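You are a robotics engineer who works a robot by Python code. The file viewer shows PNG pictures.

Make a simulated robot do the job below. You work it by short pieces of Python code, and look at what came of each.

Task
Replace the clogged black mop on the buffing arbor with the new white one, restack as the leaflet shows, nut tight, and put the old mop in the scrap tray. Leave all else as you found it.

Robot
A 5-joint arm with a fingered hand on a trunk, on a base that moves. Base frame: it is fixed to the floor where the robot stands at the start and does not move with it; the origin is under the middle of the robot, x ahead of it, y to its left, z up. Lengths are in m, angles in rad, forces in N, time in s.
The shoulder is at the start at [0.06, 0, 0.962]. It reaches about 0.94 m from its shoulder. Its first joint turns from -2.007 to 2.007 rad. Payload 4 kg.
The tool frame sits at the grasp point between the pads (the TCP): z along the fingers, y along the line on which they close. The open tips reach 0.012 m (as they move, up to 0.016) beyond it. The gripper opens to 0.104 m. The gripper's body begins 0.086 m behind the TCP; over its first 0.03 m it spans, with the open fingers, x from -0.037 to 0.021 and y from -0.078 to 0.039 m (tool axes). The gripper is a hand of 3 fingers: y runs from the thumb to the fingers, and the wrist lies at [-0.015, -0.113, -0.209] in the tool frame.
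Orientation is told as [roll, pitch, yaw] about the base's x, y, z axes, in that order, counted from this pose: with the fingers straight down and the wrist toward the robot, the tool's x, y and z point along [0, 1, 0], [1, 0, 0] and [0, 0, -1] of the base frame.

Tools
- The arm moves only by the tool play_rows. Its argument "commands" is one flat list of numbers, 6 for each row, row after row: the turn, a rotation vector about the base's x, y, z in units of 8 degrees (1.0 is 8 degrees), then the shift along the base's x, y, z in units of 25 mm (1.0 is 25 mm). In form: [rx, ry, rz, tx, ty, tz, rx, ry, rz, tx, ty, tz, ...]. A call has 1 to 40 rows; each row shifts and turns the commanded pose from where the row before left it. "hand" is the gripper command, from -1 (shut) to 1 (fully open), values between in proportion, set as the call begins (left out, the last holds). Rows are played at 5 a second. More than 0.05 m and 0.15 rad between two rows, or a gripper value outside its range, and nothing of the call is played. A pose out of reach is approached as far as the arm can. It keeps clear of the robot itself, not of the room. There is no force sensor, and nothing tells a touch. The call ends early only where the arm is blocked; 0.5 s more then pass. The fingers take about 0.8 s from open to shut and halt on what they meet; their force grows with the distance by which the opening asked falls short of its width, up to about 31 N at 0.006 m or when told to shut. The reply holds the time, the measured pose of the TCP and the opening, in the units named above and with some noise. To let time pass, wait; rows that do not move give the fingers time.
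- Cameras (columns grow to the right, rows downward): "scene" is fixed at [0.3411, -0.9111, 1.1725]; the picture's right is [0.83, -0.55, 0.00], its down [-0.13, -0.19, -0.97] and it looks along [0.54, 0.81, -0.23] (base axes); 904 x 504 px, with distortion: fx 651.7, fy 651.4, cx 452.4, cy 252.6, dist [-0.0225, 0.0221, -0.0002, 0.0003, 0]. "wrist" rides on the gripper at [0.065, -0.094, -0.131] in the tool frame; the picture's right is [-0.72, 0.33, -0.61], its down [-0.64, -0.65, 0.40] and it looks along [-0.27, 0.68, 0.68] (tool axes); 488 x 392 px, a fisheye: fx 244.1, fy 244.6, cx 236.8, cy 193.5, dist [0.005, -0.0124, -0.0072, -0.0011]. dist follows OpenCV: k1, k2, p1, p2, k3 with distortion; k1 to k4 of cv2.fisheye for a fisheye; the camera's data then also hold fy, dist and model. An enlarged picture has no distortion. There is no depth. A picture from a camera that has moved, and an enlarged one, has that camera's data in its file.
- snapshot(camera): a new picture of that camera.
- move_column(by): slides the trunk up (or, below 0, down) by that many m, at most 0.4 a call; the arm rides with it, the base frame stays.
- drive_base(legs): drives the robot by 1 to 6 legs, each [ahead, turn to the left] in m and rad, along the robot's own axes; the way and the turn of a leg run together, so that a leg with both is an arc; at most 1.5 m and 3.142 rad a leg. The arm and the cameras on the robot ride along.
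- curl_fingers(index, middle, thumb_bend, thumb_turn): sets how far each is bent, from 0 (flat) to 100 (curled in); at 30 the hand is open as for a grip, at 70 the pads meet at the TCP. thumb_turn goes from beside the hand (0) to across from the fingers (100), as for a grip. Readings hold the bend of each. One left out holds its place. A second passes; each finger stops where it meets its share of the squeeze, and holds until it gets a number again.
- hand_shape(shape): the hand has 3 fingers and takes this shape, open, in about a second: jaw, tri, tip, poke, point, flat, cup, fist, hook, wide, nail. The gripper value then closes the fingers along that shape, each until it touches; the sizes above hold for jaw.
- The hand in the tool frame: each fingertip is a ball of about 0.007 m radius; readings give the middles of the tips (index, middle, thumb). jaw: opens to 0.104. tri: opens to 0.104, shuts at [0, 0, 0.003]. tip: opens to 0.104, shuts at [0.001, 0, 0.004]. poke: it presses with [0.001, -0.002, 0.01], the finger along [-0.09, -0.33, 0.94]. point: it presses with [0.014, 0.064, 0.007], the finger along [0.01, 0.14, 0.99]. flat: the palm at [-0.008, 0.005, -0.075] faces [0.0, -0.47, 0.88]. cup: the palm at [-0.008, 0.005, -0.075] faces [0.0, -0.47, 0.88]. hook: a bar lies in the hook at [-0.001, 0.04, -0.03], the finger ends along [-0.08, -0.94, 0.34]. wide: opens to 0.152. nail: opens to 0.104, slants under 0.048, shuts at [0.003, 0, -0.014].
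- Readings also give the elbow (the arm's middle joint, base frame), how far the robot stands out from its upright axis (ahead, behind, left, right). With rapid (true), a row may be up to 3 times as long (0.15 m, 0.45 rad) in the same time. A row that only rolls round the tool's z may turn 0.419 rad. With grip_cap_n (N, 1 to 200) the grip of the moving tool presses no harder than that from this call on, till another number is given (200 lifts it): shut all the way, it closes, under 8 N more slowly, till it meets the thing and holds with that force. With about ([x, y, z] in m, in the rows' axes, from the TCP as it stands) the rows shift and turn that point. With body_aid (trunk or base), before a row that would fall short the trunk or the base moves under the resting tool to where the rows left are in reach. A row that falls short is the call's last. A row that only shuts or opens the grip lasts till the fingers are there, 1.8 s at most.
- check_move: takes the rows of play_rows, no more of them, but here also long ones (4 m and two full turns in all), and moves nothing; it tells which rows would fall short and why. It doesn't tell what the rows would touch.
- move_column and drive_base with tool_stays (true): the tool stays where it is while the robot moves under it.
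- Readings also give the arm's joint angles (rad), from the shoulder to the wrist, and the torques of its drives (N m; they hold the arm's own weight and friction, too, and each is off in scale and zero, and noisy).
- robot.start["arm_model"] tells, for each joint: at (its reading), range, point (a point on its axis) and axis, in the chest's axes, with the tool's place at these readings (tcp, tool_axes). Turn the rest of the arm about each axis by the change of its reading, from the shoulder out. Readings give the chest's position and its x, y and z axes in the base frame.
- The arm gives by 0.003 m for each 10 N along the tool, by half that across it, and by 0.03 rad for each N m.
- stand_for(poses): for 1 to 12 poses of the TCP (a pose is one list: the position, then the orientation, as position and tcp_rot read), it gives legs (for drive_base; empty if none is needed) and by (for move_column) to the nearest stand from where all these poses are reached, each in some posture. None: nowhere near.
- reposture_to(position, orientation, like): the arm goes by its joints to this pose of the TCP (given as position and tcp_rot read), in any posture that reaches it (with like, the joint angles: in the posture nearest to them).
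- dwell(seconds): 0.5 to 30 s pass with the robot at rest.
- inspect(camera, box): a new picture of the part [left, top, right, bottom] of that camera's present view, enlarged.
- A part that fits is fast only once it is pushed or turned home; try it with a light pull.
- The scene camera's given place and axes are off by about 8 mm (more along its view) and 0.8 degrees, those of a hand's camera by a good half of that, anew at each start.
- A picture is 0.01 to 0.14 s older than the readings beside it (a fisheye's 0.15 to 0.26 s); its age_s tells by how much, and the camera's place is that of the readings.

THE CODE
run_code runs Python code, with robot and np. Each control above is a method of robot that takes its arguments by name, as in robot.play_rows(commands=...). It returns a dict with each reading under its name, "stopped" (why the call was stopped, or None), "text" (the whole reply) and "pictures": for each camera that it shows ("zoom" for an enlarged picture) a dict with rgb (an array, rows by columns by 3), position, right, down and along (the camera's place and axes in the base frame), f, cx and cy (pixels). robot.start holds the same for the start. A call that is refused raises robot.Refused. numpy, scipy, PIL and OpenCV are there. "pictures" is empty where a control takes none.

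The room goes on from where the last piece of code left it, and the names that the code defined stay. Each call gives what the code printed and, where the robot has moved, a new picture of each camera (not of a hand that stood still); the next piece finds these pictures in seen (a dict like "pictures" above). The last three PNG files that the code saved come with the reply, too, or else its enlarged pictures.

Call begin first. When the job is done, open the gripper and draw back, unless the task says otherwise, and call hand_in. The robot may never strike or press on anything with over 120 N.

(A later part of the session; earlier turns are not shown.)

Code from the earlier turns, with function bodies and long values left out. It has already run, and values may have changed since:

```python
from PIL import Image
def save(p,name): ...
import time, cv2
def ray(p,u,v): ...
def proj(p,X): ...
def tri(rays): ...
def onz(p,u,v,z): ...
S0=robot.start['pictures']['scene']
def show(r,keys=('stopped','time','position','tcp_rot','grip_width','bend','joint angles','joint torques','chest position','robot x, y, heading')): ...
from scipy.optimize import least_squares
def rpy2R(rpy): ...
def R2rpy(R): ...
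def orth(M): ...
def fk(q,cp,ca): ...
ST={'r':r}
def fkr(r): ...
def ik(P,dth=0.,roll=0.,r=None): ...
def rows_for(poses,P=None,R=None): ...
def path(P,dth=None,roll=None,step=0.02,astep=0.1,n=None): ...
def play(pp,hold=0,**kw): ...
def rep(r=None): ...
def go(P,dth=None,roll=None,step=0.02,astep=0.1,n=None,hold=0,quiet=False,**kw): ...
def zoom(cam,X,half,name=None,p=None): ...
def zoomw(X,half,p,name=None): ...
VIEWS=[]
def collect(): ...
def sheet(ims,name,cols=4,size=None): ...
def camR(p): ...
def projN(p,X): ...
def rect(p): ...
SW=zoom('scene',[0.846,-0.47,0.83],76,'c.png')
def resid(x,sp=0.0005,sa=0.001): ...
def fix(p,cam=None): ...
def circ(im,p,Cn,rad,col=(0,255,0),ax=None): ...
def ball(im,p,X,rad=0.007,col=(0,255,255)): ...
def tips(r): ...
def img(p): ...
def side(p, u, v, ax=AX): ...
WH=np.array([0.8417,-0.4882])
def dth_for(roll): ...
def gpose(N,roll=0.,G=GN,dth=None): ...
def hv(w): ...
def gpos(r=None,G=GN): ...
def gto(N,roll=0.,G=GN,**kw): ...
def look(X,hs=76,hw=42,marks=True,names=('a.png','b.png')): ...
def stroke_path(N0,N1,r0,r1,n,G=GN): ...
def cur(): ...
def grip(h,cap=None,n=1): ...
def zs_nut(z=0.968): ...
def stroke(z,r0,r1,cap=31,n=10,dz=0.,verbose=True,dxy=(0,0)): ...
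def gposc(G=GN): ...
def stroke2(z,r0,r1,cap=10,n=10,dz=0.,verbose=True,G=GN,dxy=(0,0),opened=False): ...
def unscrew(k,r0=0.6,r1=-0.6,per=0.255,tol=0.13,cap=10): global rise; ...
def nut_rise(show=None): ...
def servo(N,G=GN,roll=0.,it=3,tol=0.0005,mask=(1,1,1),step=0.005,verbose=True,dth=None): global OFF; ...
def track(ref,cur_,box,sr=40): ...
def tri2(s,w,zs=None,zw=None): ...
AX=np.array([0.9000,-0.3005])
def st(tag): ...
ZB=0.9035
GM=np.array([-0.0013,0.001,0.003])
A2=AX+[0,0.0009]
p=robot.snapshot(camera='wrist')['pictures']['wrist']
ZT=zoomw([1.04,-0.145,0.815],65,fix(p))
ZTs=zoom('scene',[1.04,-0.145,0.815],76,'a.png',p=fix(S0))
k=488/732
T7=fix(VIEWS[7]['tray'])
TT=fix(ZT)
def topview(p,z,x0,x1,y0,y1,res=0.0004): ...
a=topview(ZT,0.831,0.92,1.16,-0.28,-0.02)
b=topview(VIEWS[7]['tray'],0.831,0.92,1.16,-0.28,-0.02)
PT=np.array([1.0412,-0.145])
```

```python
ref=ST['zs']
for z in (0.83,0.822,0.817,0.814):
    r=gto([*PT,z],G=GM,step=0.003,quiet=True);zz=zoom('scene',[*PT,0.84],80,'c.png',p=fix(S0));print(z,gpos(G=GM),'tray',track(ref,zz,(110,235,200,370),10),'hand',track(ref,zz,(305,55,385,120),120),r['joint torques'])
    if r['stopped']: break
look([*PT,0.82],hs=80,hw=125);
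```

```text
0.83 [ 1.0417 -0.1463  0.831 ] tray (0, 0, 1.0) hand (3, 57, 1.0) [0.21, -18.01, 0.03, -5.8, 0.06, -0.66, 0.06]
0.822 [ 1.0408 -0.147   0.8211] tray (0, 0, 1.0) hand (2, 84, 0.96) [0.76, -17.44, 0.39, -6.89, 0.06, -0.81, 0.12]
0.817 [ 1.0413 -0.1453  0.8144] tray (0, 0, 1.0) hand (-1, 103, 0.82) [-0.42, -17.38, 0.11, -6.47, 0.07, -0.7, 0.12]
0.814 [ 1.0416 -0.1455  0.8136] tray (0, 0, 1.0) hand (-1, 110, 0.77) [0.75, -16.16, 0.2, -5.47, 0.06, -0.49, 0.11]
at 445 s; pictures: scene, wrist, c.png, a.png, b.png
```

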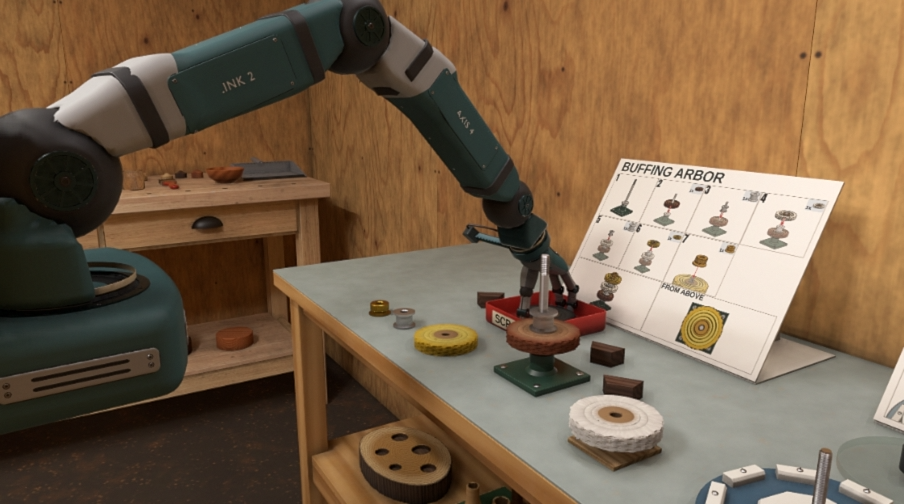

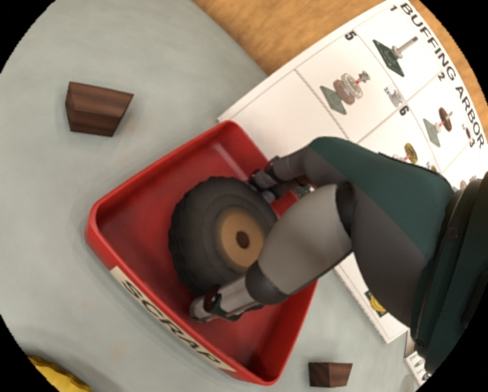

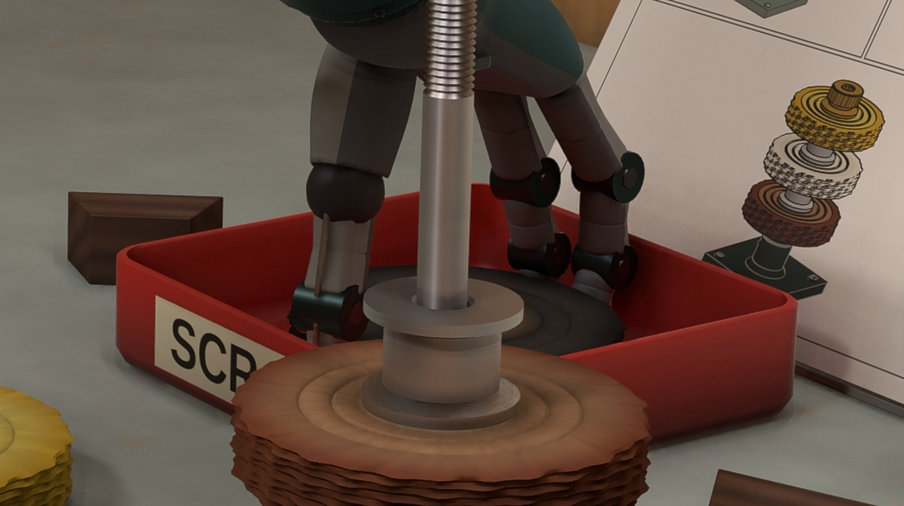

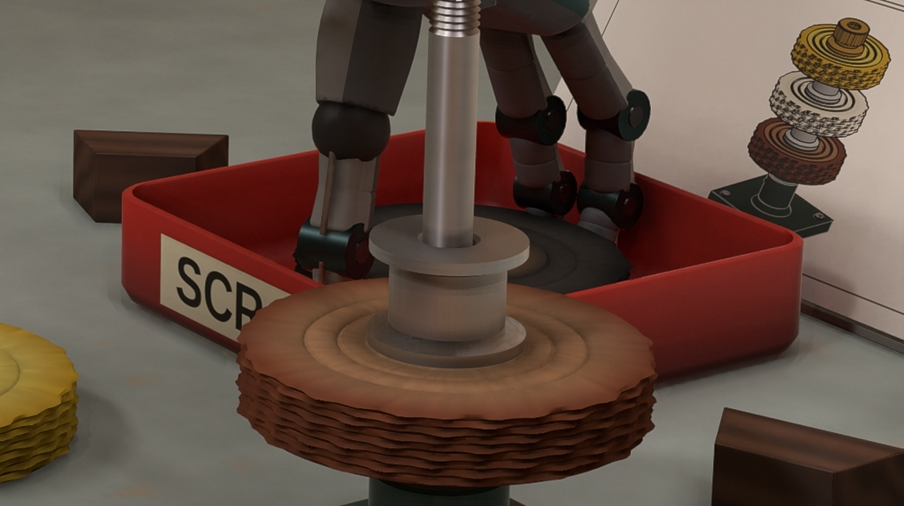

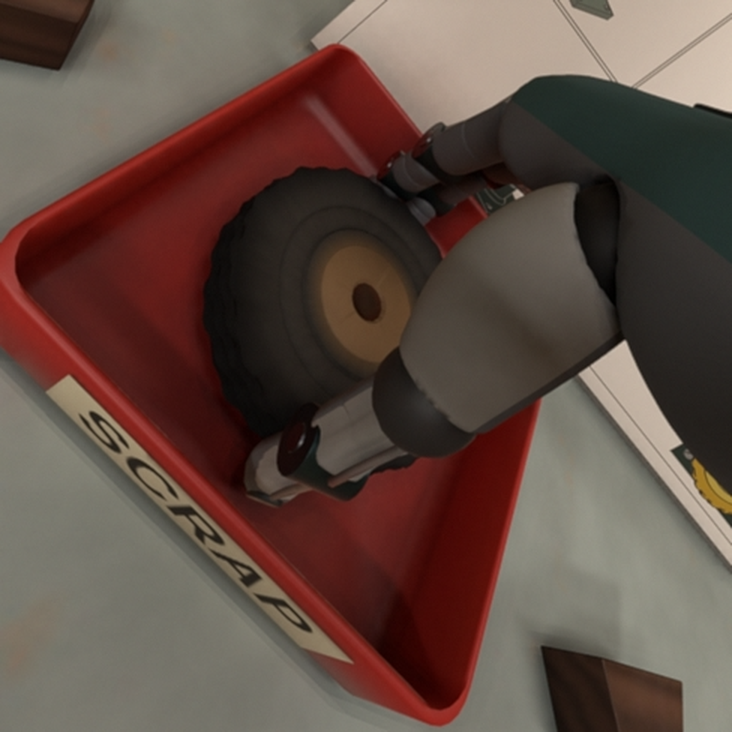

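```python
r=grip(0.385,n=3);rep();print(r['fingertips'])
zz=zoom('scene',[*PT,0.84],80,p=fix(S0));print('tray',track(ref,zz,(110,235,200,370),10))
r=gto([*PT,0.826],G=GM,step=0.003)
zz=zoom('scene',[*PT,0.84],80,'c.png',p=fix(S0));print('tray',track(ref,zz,(110,235,200,370),10))
r=gto([*PT,0.87],G=GM,step=0.006)
zz=zoom('scene',[*PT,0.84],80,p=fix(S0));print('tray',track(ref,zz,(110,235,200,370),10))
look([*PT,0.82],hs=80,hw=110);
```

```text
t 446.9 pos [1.0406, -0.1439, 0.8144] err mm [-0.2  0.5  2.2] rot err [ 0.002  0.    -0.   ] w 0.1001 bend [31.0, 28.0, 35.0, 97.0] tq [0.35, -17.9, -0.17, -6.36, 0.09, -0.63, 0.11] cz 1.1117
[[0.006, 0.0586, 0.0023], [-0.0113, 0.0629, 0.0014], [0.0002, -0.0593, 0.0011]]
tray (10, -8, 0.56)
t 448.2 pos [1.04, -0.1456, 0.8269] err mm [-0.8 -1.2  2.7] rot err [ 0.002 -0.002 -0.002] w 0.1053 bend [30.0, 30.0, 30.0, 97.0] tq [0.2, -17.08, -0.07, -6.04, 0.06, -0.52, 0.13] cz 1.1117
tray (10, -4, 0.86)
t 450.3 pos [1.0413, -0.1427, 0.8712] err mm [0.5 1.7 3. ] rot err [ 0.002 -0.002 -0.   ] w 0.0986 bend [30.0, 30.0, 35.0, 97.0] tq [0.54, -16.14, 0.13, -6.92, 0.05, -0.53, 0.1] cz 1.1117
tray (10, -4, 0.86)
at 451 s; pictures: scene, wrist, c.png, a.png, b.png
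```

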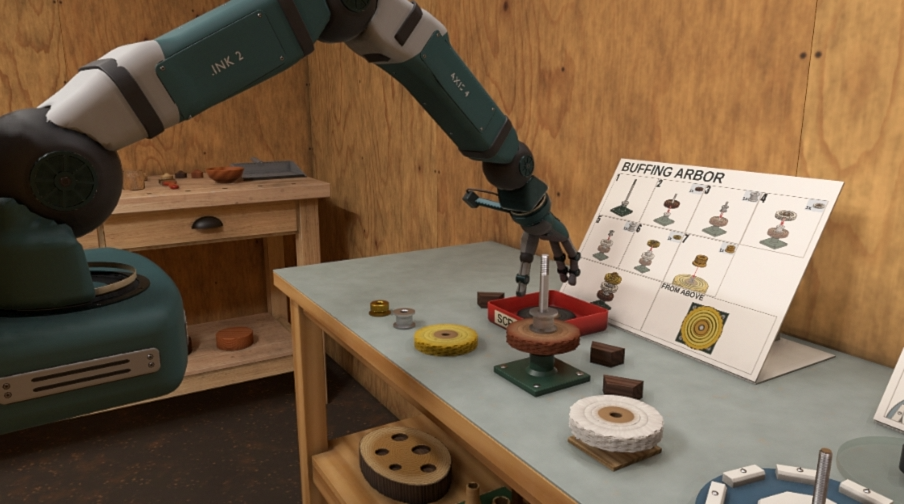

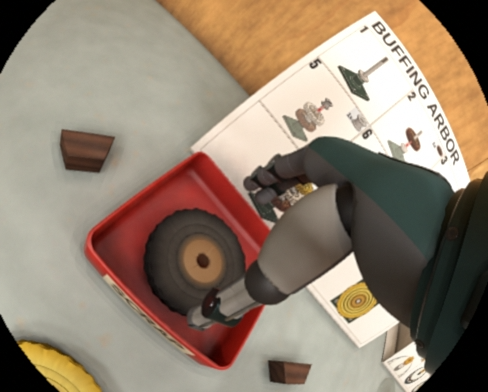

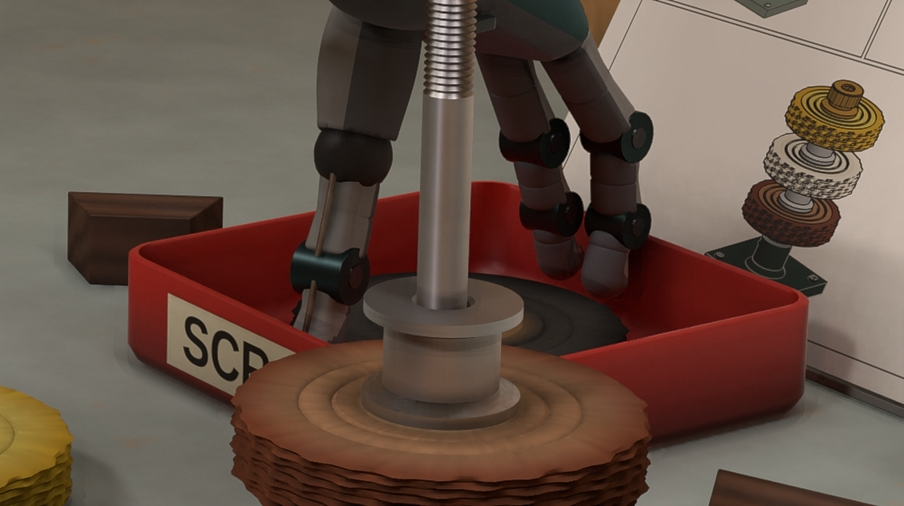

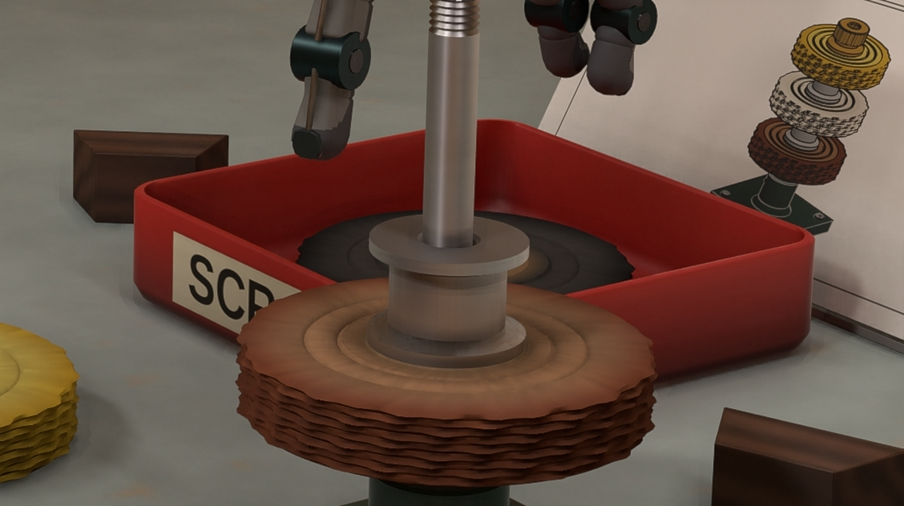

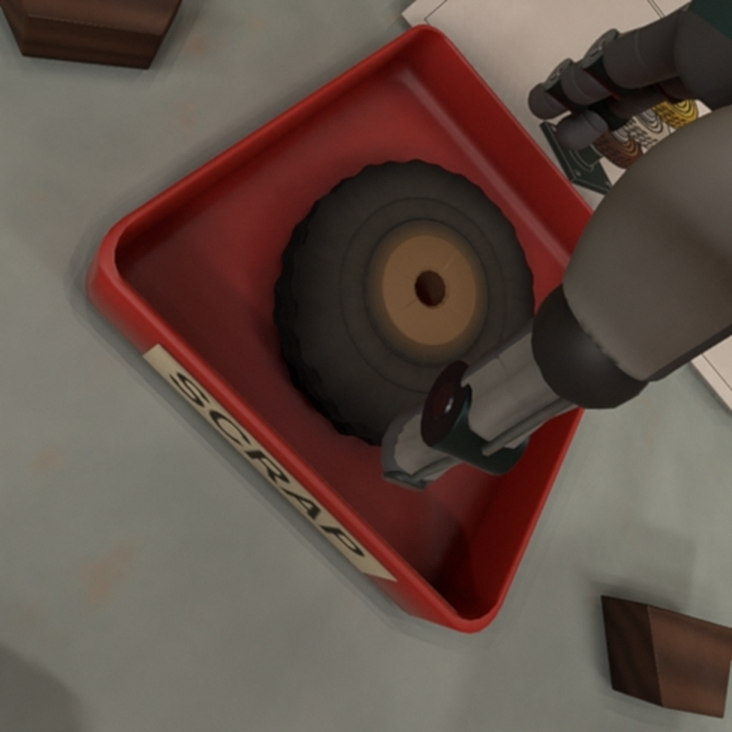

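```python
gto([0.98,-0.16,1.03],G=GM,step=0.02)
gto([0.86,-0.40,1.03],G=GM,step=0.025,hand=0.65)
gto([*WH,1.0],G=GM,step=0.025)
gto([*WH,0.89],G=GM,step=0.015)
zs,zw=look([*WH,0.84],hs=90,hw=110)
Image.fromarray(topview(zw,0.825,0.74,1.0,-0.66,-0.36)).save('c.png')
```

```text
t 455.1 pos [0.9782, -0.1603, 1.0321] err mm [-1.4 -0.9  3.9] rot err [ 0.002  0.003 -0.007] w 0.0986 bend [30.0, 29.0, 35.0, 97.0] tq [-0.14, -13.31, -0.05, -7.12, 0.04, -0.43, 0.11] cz 1.1116
t 457.8 pos [0.8596, -0.3999, 1.0312] err mm [-0.6 -0.9  3. ] rot err [ 0.004  0.001 -0.003] w 0.1195 bend [23.0, 24.0, 0.0, 100.0] tq [0.53, -9.19, 0.07, -7.33, 0.12, -0.6, 0.08] cz 1.1117
t 459.1 pos [0.8429, -0.4856, 1.0026] err mm [0.8 1.5 4.4] rot err [ 0.005  0.002 -0.007] w 0.1195 bend [23.0, 24.0, 0.0, 100.0] tq [0.91, -9.84, 0.43, -6.0, 0.06, -0.56, 0.13] cz 1.1117
t 461.0 pos [0.8406, -0.4862, 0.8927] err mm [-1.5  0.9  4.5] rot err [ 0.005  0.002 -0.006] w 0.1195 bend [23.0, 24.0, 0.0, 100.0] tq [0.22, -12.42, 0.14, -4.66, -0.03, -0.63, 0.09] cz 1.1117
at 461 s; pictures: scene, wrist, a.png, b.png, c.png
```

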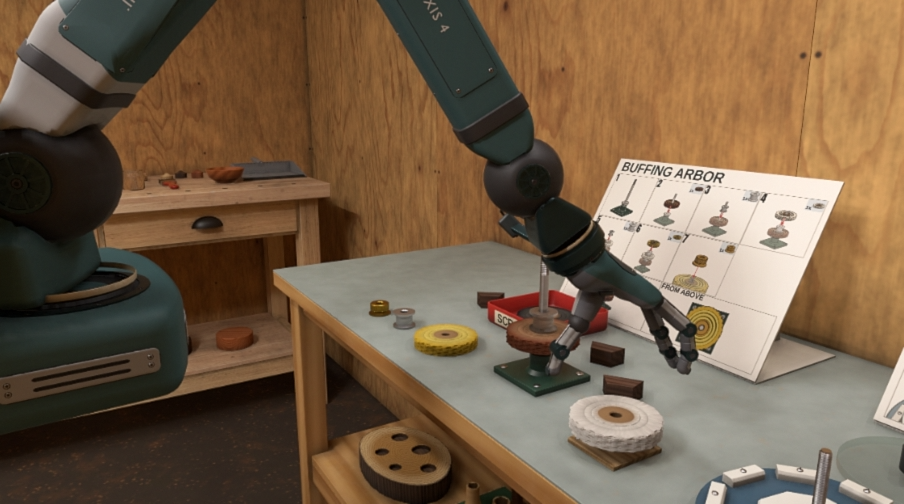

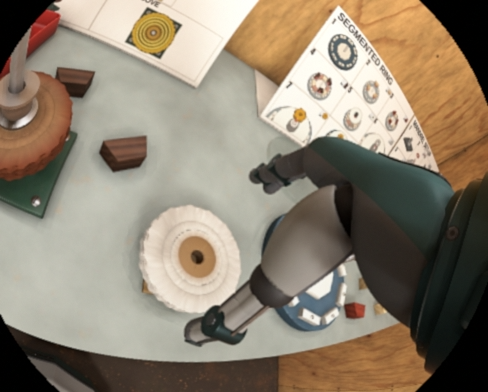

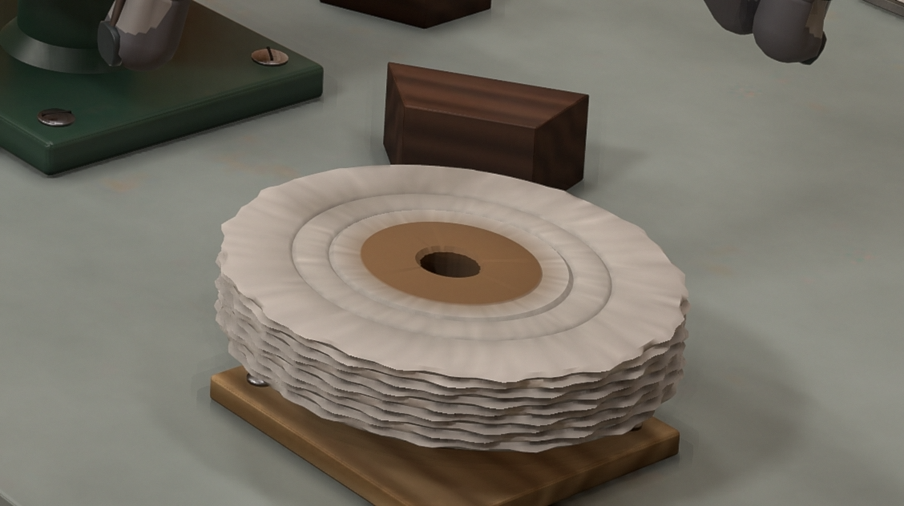

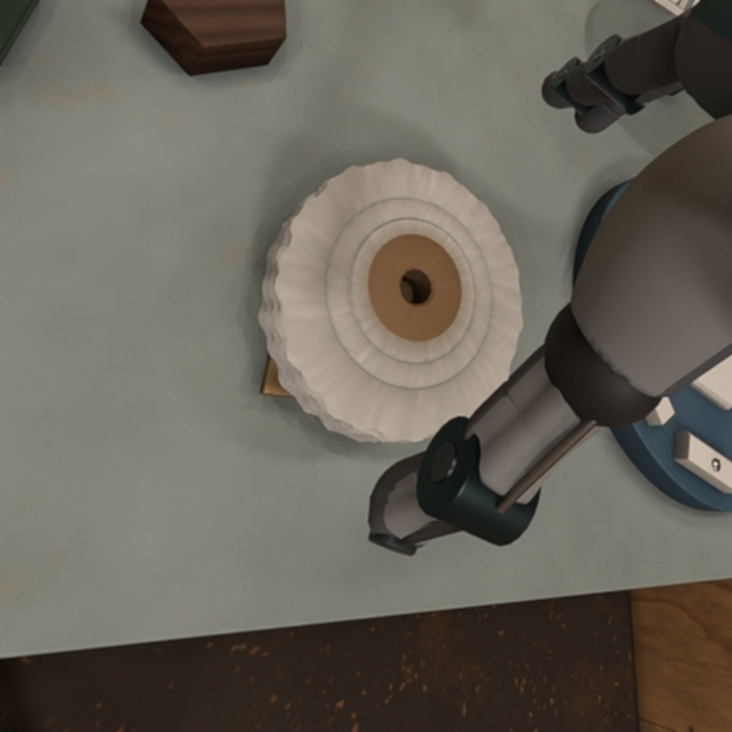

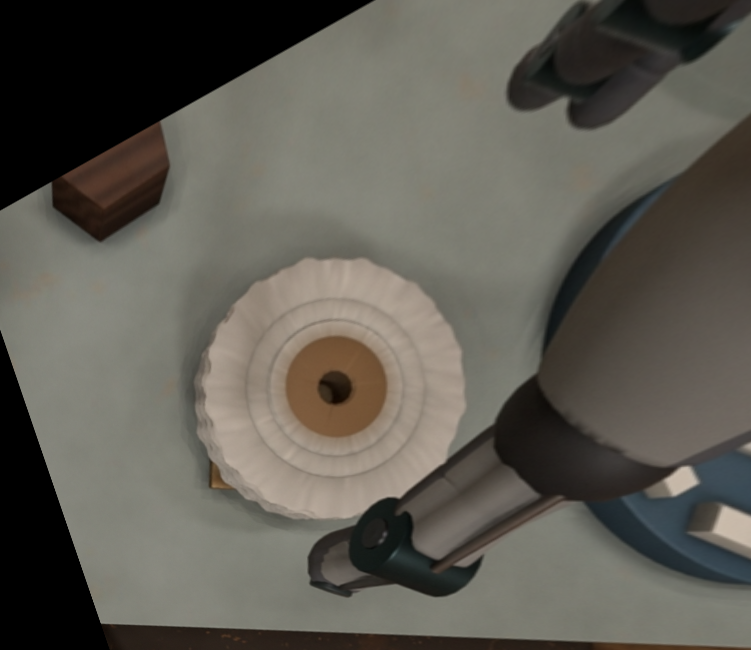

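```python
X,e=tri2((449,261),(416,286));print(X,e)
WH=(WH+X[:2])/2
ZW=0.8295
gto([*WH,0.85],G=GM,step=0.01)
gto([*WH,ZW],G=GM,step=0.004);print(gpos(G=GM)-[*WH,ZW])
zz=zoom('scene',[*WH,0.85],100,'c.png',p=fix(S0))
r=grip(-1,cap=10,n=3);rep();print(r['fingertips']);print(np.round((tips(r)-[*WH,ZW])*1000,1))
r=gto([*WH,ZW+0.012],G=GM,step=0.002)
look([*WH,0.85],hs=100,hw=90);
```

```text
[ 0.8418 -0.4875  0.8376] 0.9
t 462.5 pos [0.8397, -0.4862, 0.8524] err mm [-2.5  0.5  4.2] rot err [ 0.007  0.002 -0.007] w 0.1195 bend [23.0, 24.0, 0.0, 100.0] tq [0.2, -13.12, -0.03, -3.55, 0.12, -0.66, 0.05] cz 1.1117
t 463.9 pos [0.8418, -0.4858, 0.8314] err mm [-0.4  0.9  3.7] rot err [ 0.005  0.003 -0.006] w 0.1195 bend [23.0, 24.0, 0.0, 100.0] tq [-0.06, -12.38, 0.18, -3.48, 0.11, -0.67, 0.07] cz 1.1117
[ 0.0004  0.0005 -0.0011]
t 465.5 pos [0.8411, -0.4867, 0.8335] err mm [-1.1  0.   5.8] rot err [ 0.006  0.002 -0.006] w 0.0975 bend [31.0, 34.0, 32.0, 98.0] tq [-0.23, -12.33, 0.38, -2.53, 0.01, -0.46, 0.07] cz 1.1117
[[0.0065, 0.0584, 0.0029], [-0.0111, 0.054, 0.0035], [0.0, -0.0571, 0.0026]]
[[ 54.9 -18.    0.9]
 [ 43.4 -32.    0.2]
 [-52.2  25.6   1.6]]
t 467.0 pos [0.8407, -0.4869, 0.8439] err mm [-1.5 -0.2  4.2] rot err [ 0.004  0.003 -0.006] w 0.0968 bend [31.0, 34.0, 32.0, 98.0] tq [-0.27, -13.17, 1.17, -3.97, 0.11, -0.58, 0.07] cz 1.1117
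at 467 s; pictures: scene, wrist, c.png, a.png, b.png
```

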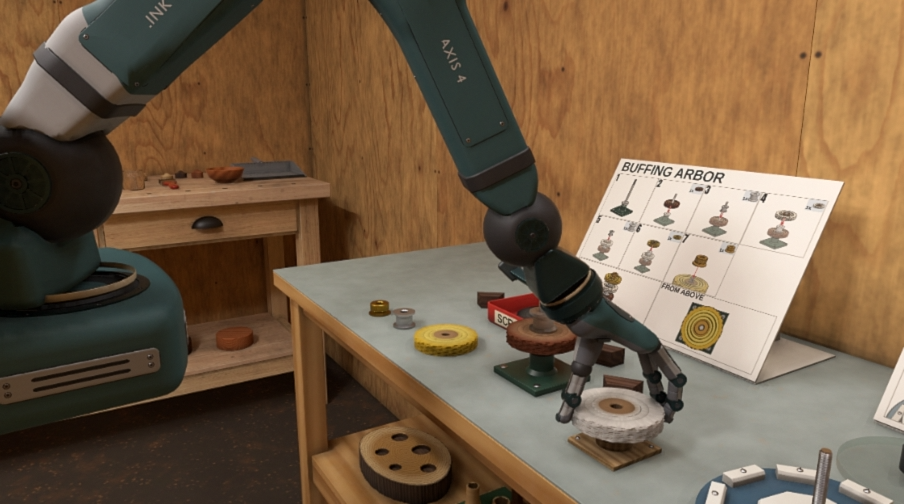

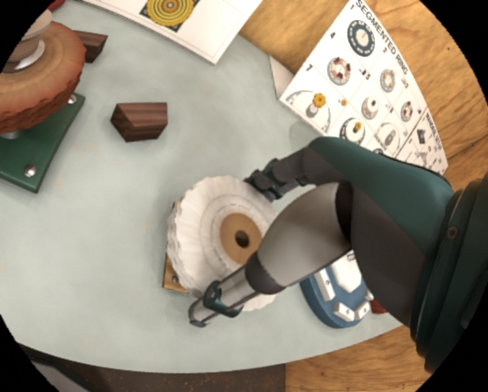

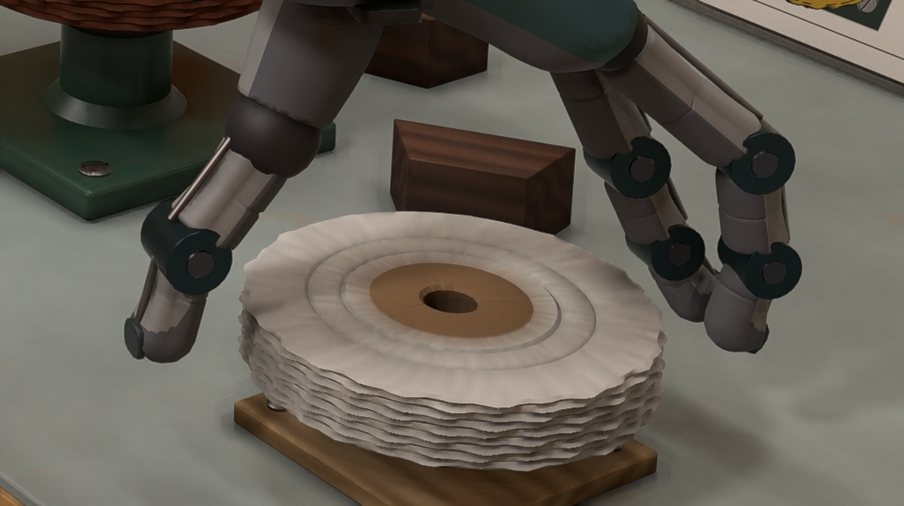

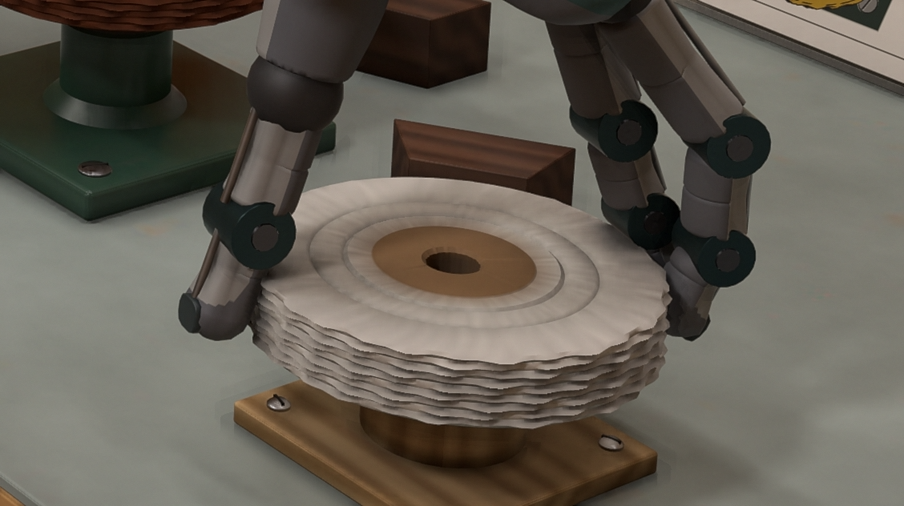

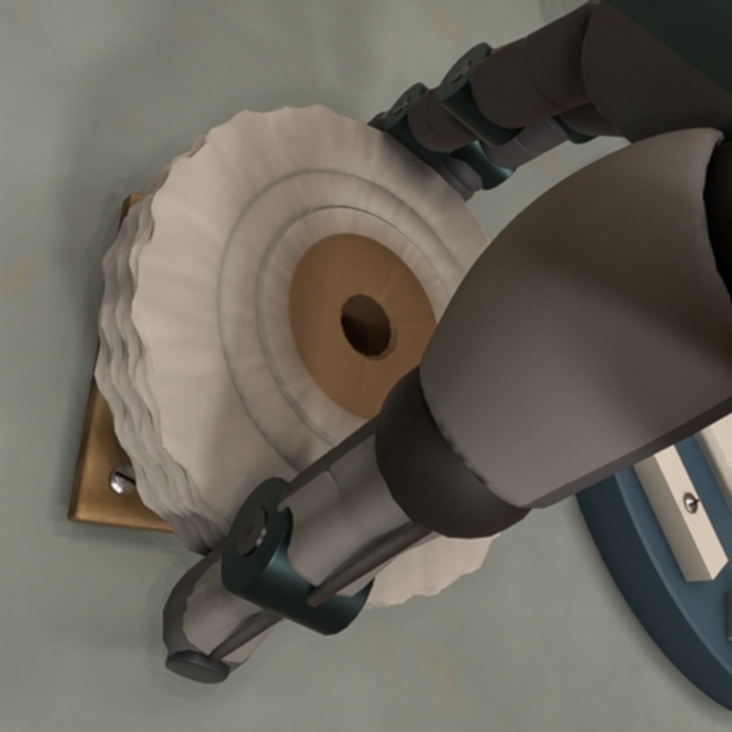

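```python
gto([*WH,0.87],G=GM,step=0.005)
gto([*WH,1.01],G=GM,step=0.015)
gto([*AX,1.005],G=GM,step=0.015)
gto([*AX,0.990],G=GM,step=0.005);print(gpos(G=GM),ST['r']['fingertips'])
look([*AX,0.985],hs=76,hw=60);
```

```text
t 468.6 pos [0.842, -0.487, 0.8734] err mm [-0.2 -0.3  5.2] rot err [ 0.004  0.002 -0.006] w 0.0968 bend [31.0, 34.0, 32.0, 98.0] tq [0.14, -11.75, 0.08, -4.88, 0.1, -0.65, 0.1] cz 1.1117
t 471.0 pos [0.8414, -0.487, 1.0133] err mm [-0.8 -0.3  5.1] rot err [ 0.006  0.002 -0.006] w 0.0953 bend [32.0, 34.0, 32.0, 98.0] tq [0.51, -10.38, -0.02, -6.25, -0.02, -0.6, 0.11] cz 1.1116
t 474.4 pos [0.8986, -0.3005, 1.0072] err mm [-1.3 -0.9  4. ] rot err [ 0.004  0.003 -0.006] w 0.0953 bend [32.0, 34.0, 32.0, 98.0] tq [-0.93, -11.24, 0.1, -7.21, 0.08, -0.55, 0.16] cz 1.1117
t 475.6 pos [0.8987, -0.2992, 0.9917] err mm [-1.2  0.4  3.5] rot err [ 0.004  0.005 -0.004] w 0.0953 bend [32.0, 34.0, 32.0, 98.0] tq [0.06, -11.35, 0.27, -6.24, 0.02, -0.72, 0.1] cz 1.1117
[ 0.8996 -0.3006  0.9887] [[0.0067, 0.0566, 0.0031], [-0.0111, 0.054, 0.0035], [0.0004, -0.0571, 0.0023]]
at 476 s; pictures: scene, wrist, a.png, b.png
```

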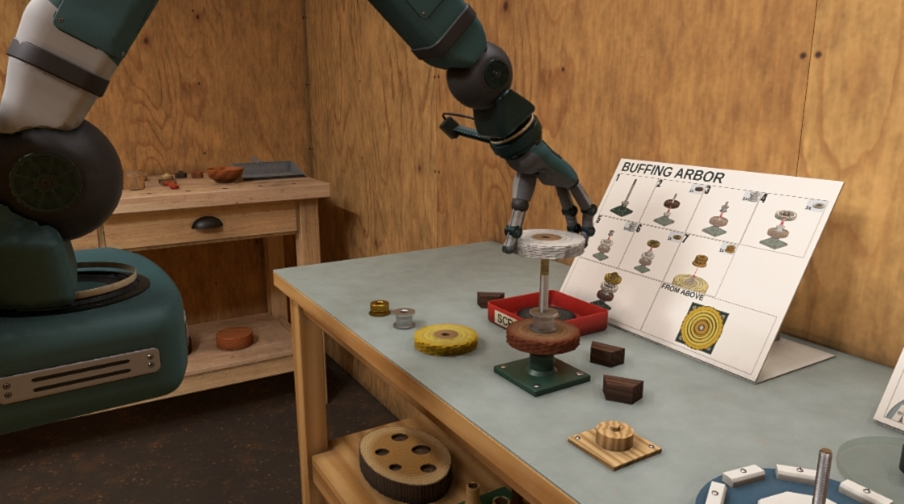

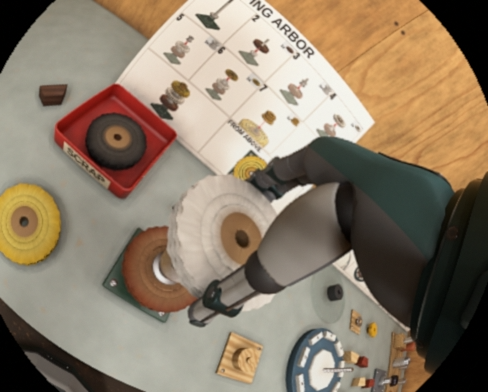

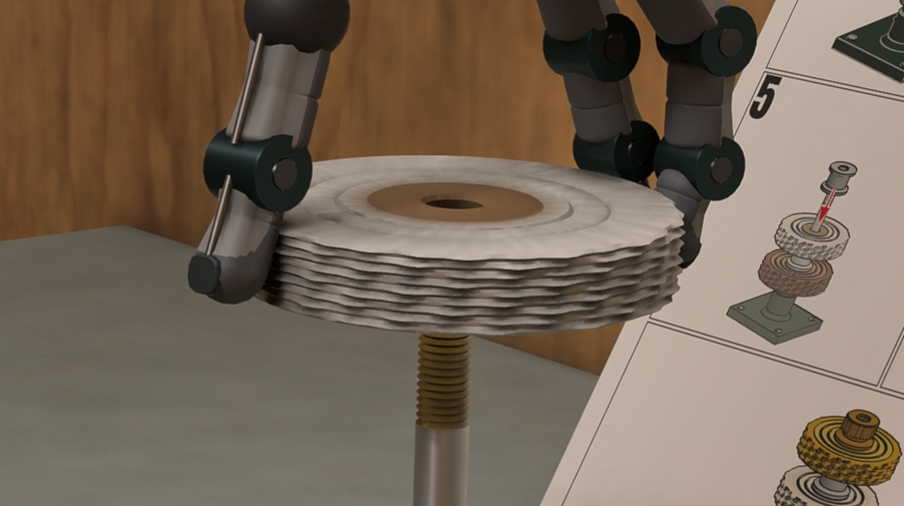

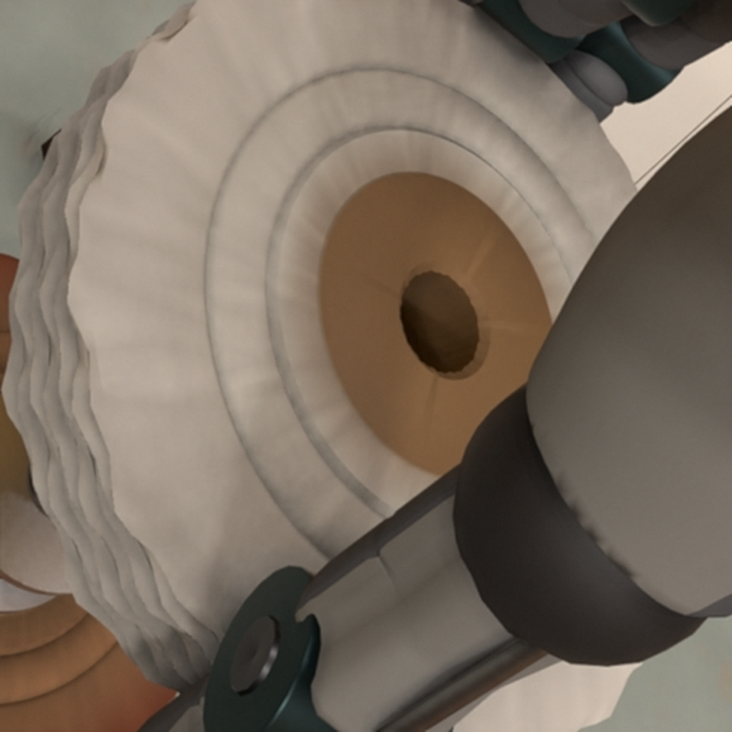

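```python
def hub_contour(p,seed,kind):
    im=cv2.GaussianBlur(img(p),(3,3),0).astype(float);R_,G_,B_=im[...,0],im[...,1],im[...,2]
    if kind=='white': m=((R_-B_)/(R_+1)>0.42)&(R_>45)
    else: m=((R_-G_)/(R_+1)>0.22)&(B_/(R_+1)>0.33)&(R_>45)
    m=cv2.morphologyEx(m.astype('uint8'),cv2.MORPH_OPEN,np.ones((3,3),'uint8'))
    cs,_=cv2.findContours(m,cv2.RETR_EXTERNAL,cv2.CHAIN_APPROX_NONE)
    best=None
    for c in cs:
        h=cv2.convexHull(c)
        if cv2.pointPolygonTest(h,(float(seed[0]),float(seed[1])),False)>=0 and cv2.contourArea(h)>1500 and(best is None or cv2.contourArea(h)<best[0]): best=(cv2.contourArea(h),c)
    return best[1][:,0].astype(float)
def axes_t(a,b):
    n=np.array([a,b,1.]);n/=np.linalg.norm(n);u=np.cross([0,1,0],n);u/=np.linalg.norm(u);return np.array([u,np.cross(n,u),n]).T
def fit_circle(data,C0,rad=0.0193,fixr=False):
    D=[]
    for p,c in data:
        p=fix(p);d=np.c_[(c[:,0]-p['cx'])/p['f'],(c[:,1]-p['cy'])/p['f'],np.ones(len(c))]@camR(p).T;D.append((p,d))
    def f(x):
        A=axes_t(x[3],x[4]);out=[];r0=rad if fixr else x[5]
        t=np.linspace(0,2*np.pi,720,endpoint=False);Pc=x[:3]+r0*(np.cos(t)[:,None]*A[:,0]+np.sin(t)[:,None]*A[:,1])
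        for (p,d),(_,c) in zip(D,data):
            uv,_=projN(p,Pc);tg=np.roll(uv,-1,0)-np.roll(uv,1,0);nn=np.c_[tg[:,1],-tg[:,0]];nn/=np.linalg.norm(nn,axis=1)[:,None]
            j=np.argmin(((c[:,None]-uv[None])**2).sum(-1),1);out.append(((c-uv[j])*nn[j]).sum(1))
        return np.concatenate(out)
    x=np.r_[C0,0,0,rad];sc=[.001,.001,.001,.02,.02,.001]
    x=least_squares(f,x,loss='soft_l1',f_scale=2,x_scale=sc,diff_step=None).x
    s=least_squares(f,x,loss='cauchy',f_scale=0.8,x_scale=sc)
    return s.x,np.median(np.abs(s.fun))
def mop_pose(C0,kind,draw='c.png'):
    zs,zw=ST['zs'],ST['zw']
    data=[(p,hub_contour(p,proj(fix(p),C0),kind)[::2]) for p in(zs,zw)]
    x,e=fit_circle(data,np.array(C0,float))
    ims=[]
    for p,c in data:
        im=img(p)
        for u,v in c.astype(int): im[v,u]=(0,0,255)
        circ(im,fix(p),x[:3],x[5],ax=axes_t(x[3],x[4]));ims.append(im)
    if draw: sheet(ims,draw,cols=2,size=(904,506))
    n=axes_t(x[3],x[4])[:,2];bot=x[:3]-0.02*n
    print('top',x[:3],'tilt deg',np.round(np.degrees(x[3:5]),2),'r',round(x[5],4),'res',round(e,2),'bottom-AX mm',np.round((bot[:2]-AX)*1000,2),'zb',round(bot[2],4))
    return x,bot
X,e=tri2((454,201),(445,321));print(X,e)
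x,bot=mop_pose(X,'white')
zs=ST['zs'];print('shaft',side(zs,416,440),side(zs,469,442),side(zs,414,500),side(zs,467,502),'hole',side(zs,454,201))
```

```text
[ 0.8996 -0.3024  0.9975] 1.2
top [ 0.901  -0.3032  0.9968] tilt deg [ 0.89 -1.47] r 0.0193 res 0.57 bottom-AX mm [ 0.66 -2.2 ] zb 0.9768
shaft [-0.0059  0.9416] [0.0059 0.9416] [-0.0059  0.9275] [0.0059 0.9276] hole [0.0008 0.9968]
at 476 s; pictures: c.png
```

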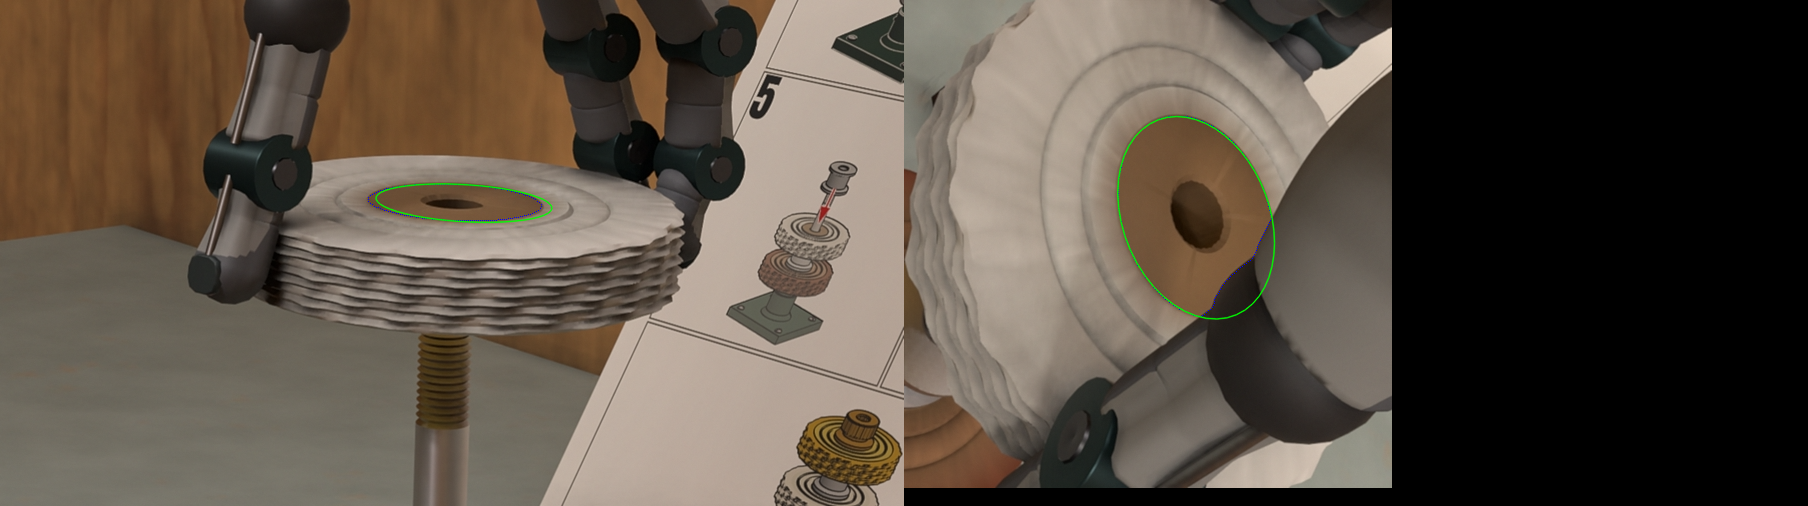

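```python
def azview(p,z0=-75,z1=-35,half=35):
    # image resampled so that vertical planes through the camera are columns
    p=fix(p);o=p['position'];a0=np.arctan2(AX[1]-o[1],AX[0]-o[0]);D=np.hypot(*(AX-o[:2]))
    lat=np.arange(-half,half,0.1)/1000;el=np.radians(np.arange(z1,z0,-0.05))
    A,E=np.meshgrid(a0-np.arctan(lat/D),el)
    X=o+np.stack([np.cos(E)*np.cos(A),np.cos(E)*np.sin(A),np.sin(E)],-1)
    uv,_=projN(p,X);im=cv2.remap(img(p),uv[...,0].astype('f4'),uv[...,1].astype('f4'),cv2.INTER_CUBIC)
    im[::6,half*10]=(0,255,0)
    return im,a0,D
pw=robot.snapshot(camera='wrist')['pictures']['wrist']
za=zoomw([*AX,0.94],75,fix(pw))
im,a0,D=azview(za);Image.fromarray(im).save('c.png');print(np.degrees(a0),D)
```

```text
-39.320995740925696 0.11628477884869248
at 476 s; pictures: c.png
```

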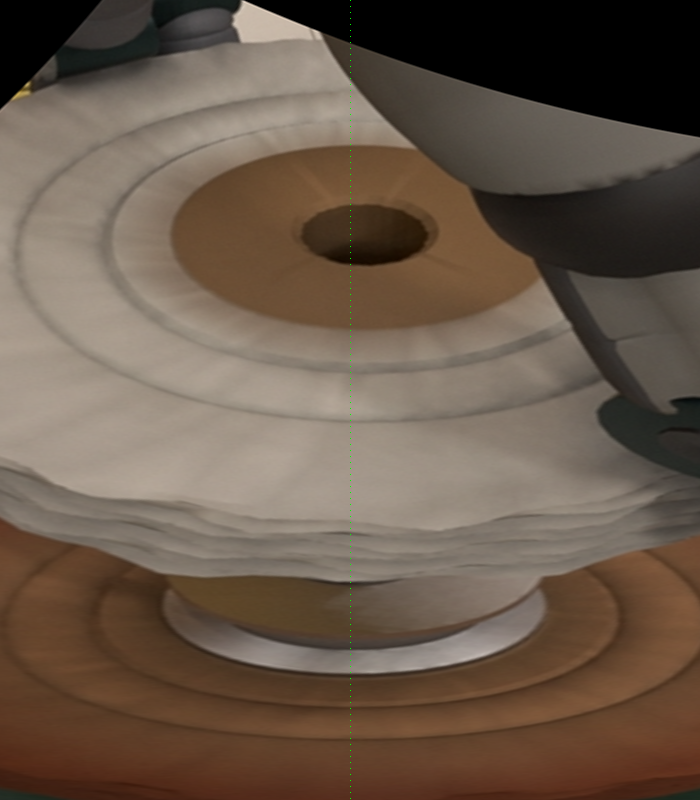

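```python
def mop_tilt(C0,kind,rad=0.0193):
    out=[]
    for p in (ST['zs'],ST['zw']):
        c=hub_contour(p,proj(fix(p),C0),kind)[::2]
        x,e=fit_circle([(p,c)],np.array(C0,float),rad=rad,fixr=True);out.append(x)
        print('  c',x[:3],'tilt',np.round(np.degrees(x[3:5]),2),'res',round(e,2))
    return out
mop_tilt(X,'white')
c=hub_contour(SW,(449,198),'white')[::2];x,e=fit_circle([(SW,c)],np.r_[WH,0.838],fixr=True);print('ref',x[:3],np.degrees(x[3:5]),e)
```

```text
c [ 0.9105 -0.2896  0.9934] tilt [ 0.26 -0.7 ] res 0.25
  c [ 0.9017 -0.3037  0.9958] tilt [-0.07 -2.13] res 0.28
ref [ 0.8484 -0.4826  0.8336] [0.4879 0.3803] 0.2451135165085851
at 476 s; pictures: none, as the robot has not moved
```

```python
RL=-0.04;A2=AX+[0.0002,0.0009]
gto([*A2,0.987],roll=RL,G=GM,n=3);print(gpos(G=GM))
def align_view(zc,kind=None):
    zs,zw=look([*AX,zc],hs=76,hw=60)
    za=zoomw([*AX,zc-0.045],75,fix(ST['pw']));im,a0,D=azview(za);Image.fromarray(im).save('b.png')
    if kind:
        C0=np.r_[AX,zc+0.011];c=hub_contour(zs,proj(fix(zs),C0),kind);(u,v),_,_=cv2.fitEllipse(c.astype('f4'));print('hub in scene',u,v,side(zs,u,v));mop_tilt(np.r_[AX,side(zs,u,v)[1]],kind)
align_view(0.985,'white')
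```

```text
t 476.5 pos [0.8985, -0.2981, 0.989] err mm [-1.6  0.6  3.8] rot err [ 0.002  0.001 -0.003] w 0.0954 bend [32.0, 34.0, 32.0, 98.0] tq [1.16, -10.92, 0.3, -6.63, 0.13, -0.61, 0.03] cz 1.1117
[ 0.8994 -0.2995  0.986 ]
hub in scene 451.3198547363281 215.0198211669922 [0.0003 0.9936]
  c [ 0.9126 -0.2864  0.9896] tilt [0.08 0.74] res 0.24
  c [ 0.9017 -0.3023  0.9925] tilt [-0.22 -0.09] res 0.31
at 477 s; pictures: scene, wrist, a.png, b.png
```

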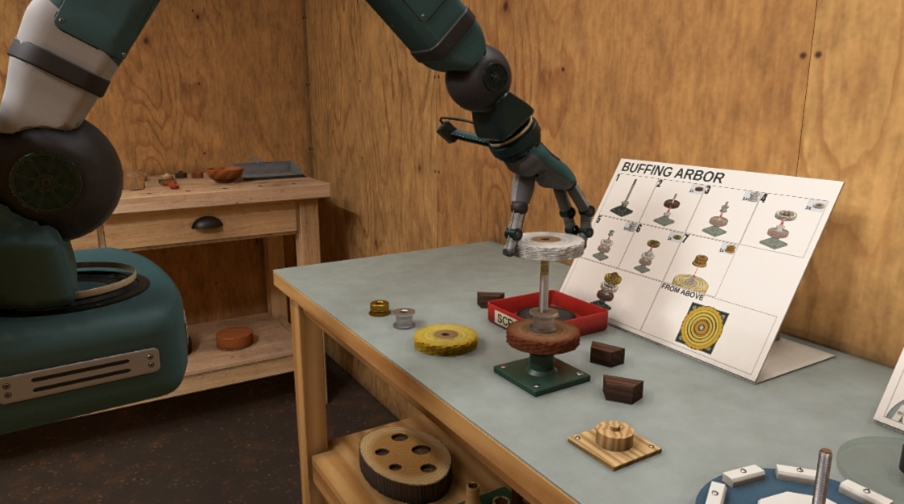

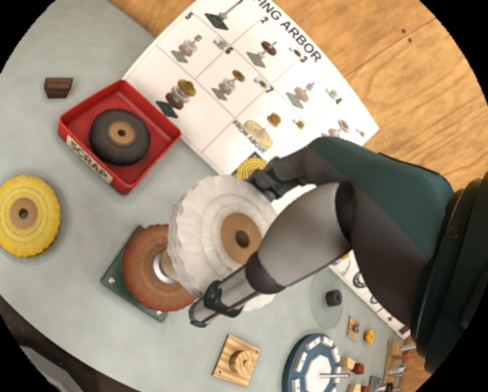

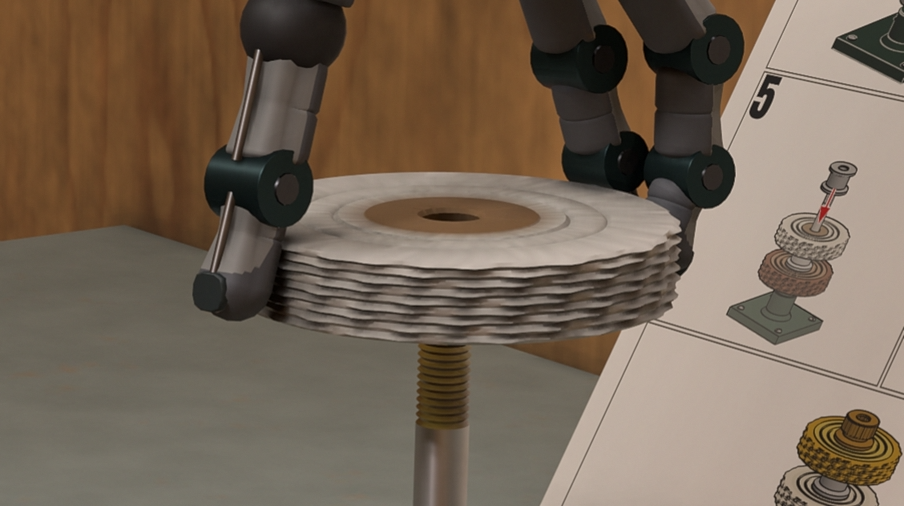

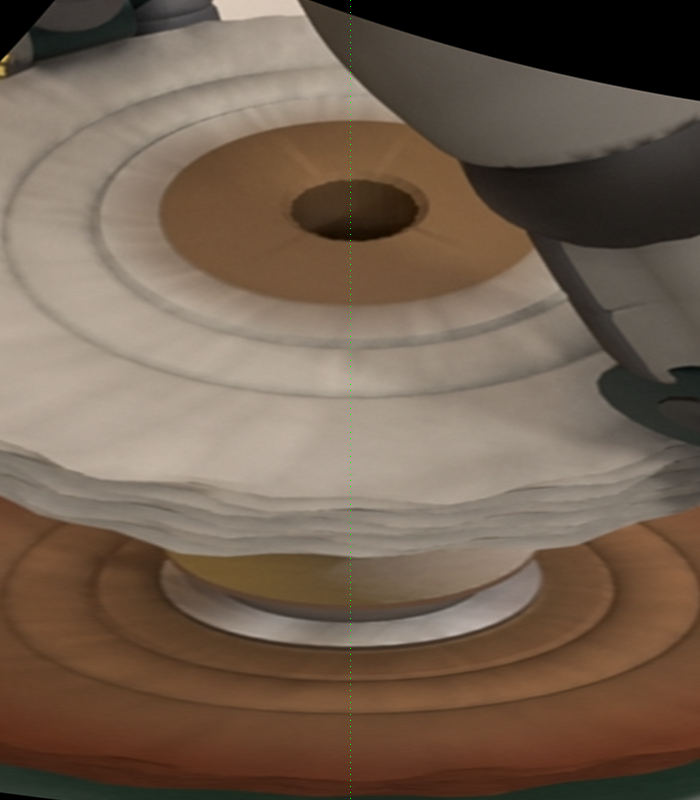

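```python
def hubz(zc,kind):
    zs=zoom('scene',[*AX,zc],76,'a.png',p=fix(S0))
    c=hub_contour(zs,proj(fix(zs),np.r_[AX,zc]),kind);h=cv2.convexHull(c.astype('f4'))[:,0]
    l=h[np.argmin(h[:,0])];r_=h[np.argmax(h[:,0])];u,v=(l+r_)/2
    return side(zs,u,v)
for z in (0.983,0.979,0.974,0.966):
    r=gto([*A2,z],roll=RL,G=GM,step=0.0015,quiet=True);hz=hubz(z+0.007,'white')
    print(z,gpos(G=GM),'hub',hz,'d',round(hz[1]-z,4),r['joint torques'])
    if r['stopped'] or hz[1]-z>0.0095: break
look([*AX,0.97],hs=76,hw=60);
```

```text
0.983 [ 0.8989 -0.2995  0.9809] hub [-0.0005  0.9897] d 0.0067 [0.38, -10.68, -0.26, -6.14, 0.08, -0.78, 0.06]
0.979 [ 0.9005 -0.2992  0.9767] hub [0.0003 0.9867] d 0.0077 [0.01, -10.98, -0.01, -6.2, 0.03, -0.78, 0.06]
0.974 [ 0.9001 -0.3001  0.9738] hub [0.0003 0.981 ] d 0.007 [-0.23, -11.59, 0.4, -6.02, 0.06, -0.78, 0.13]
0.966 [ 0.8995 -0.2982  0.966 ] hub [-0.0001  0.9741] d 0.0081 [-0.39, -11.18, -0.51, -6.26, 0.14, -0.77, 0.09]
at 481 s; pictures: scene, wrist, a.png, b.png
```

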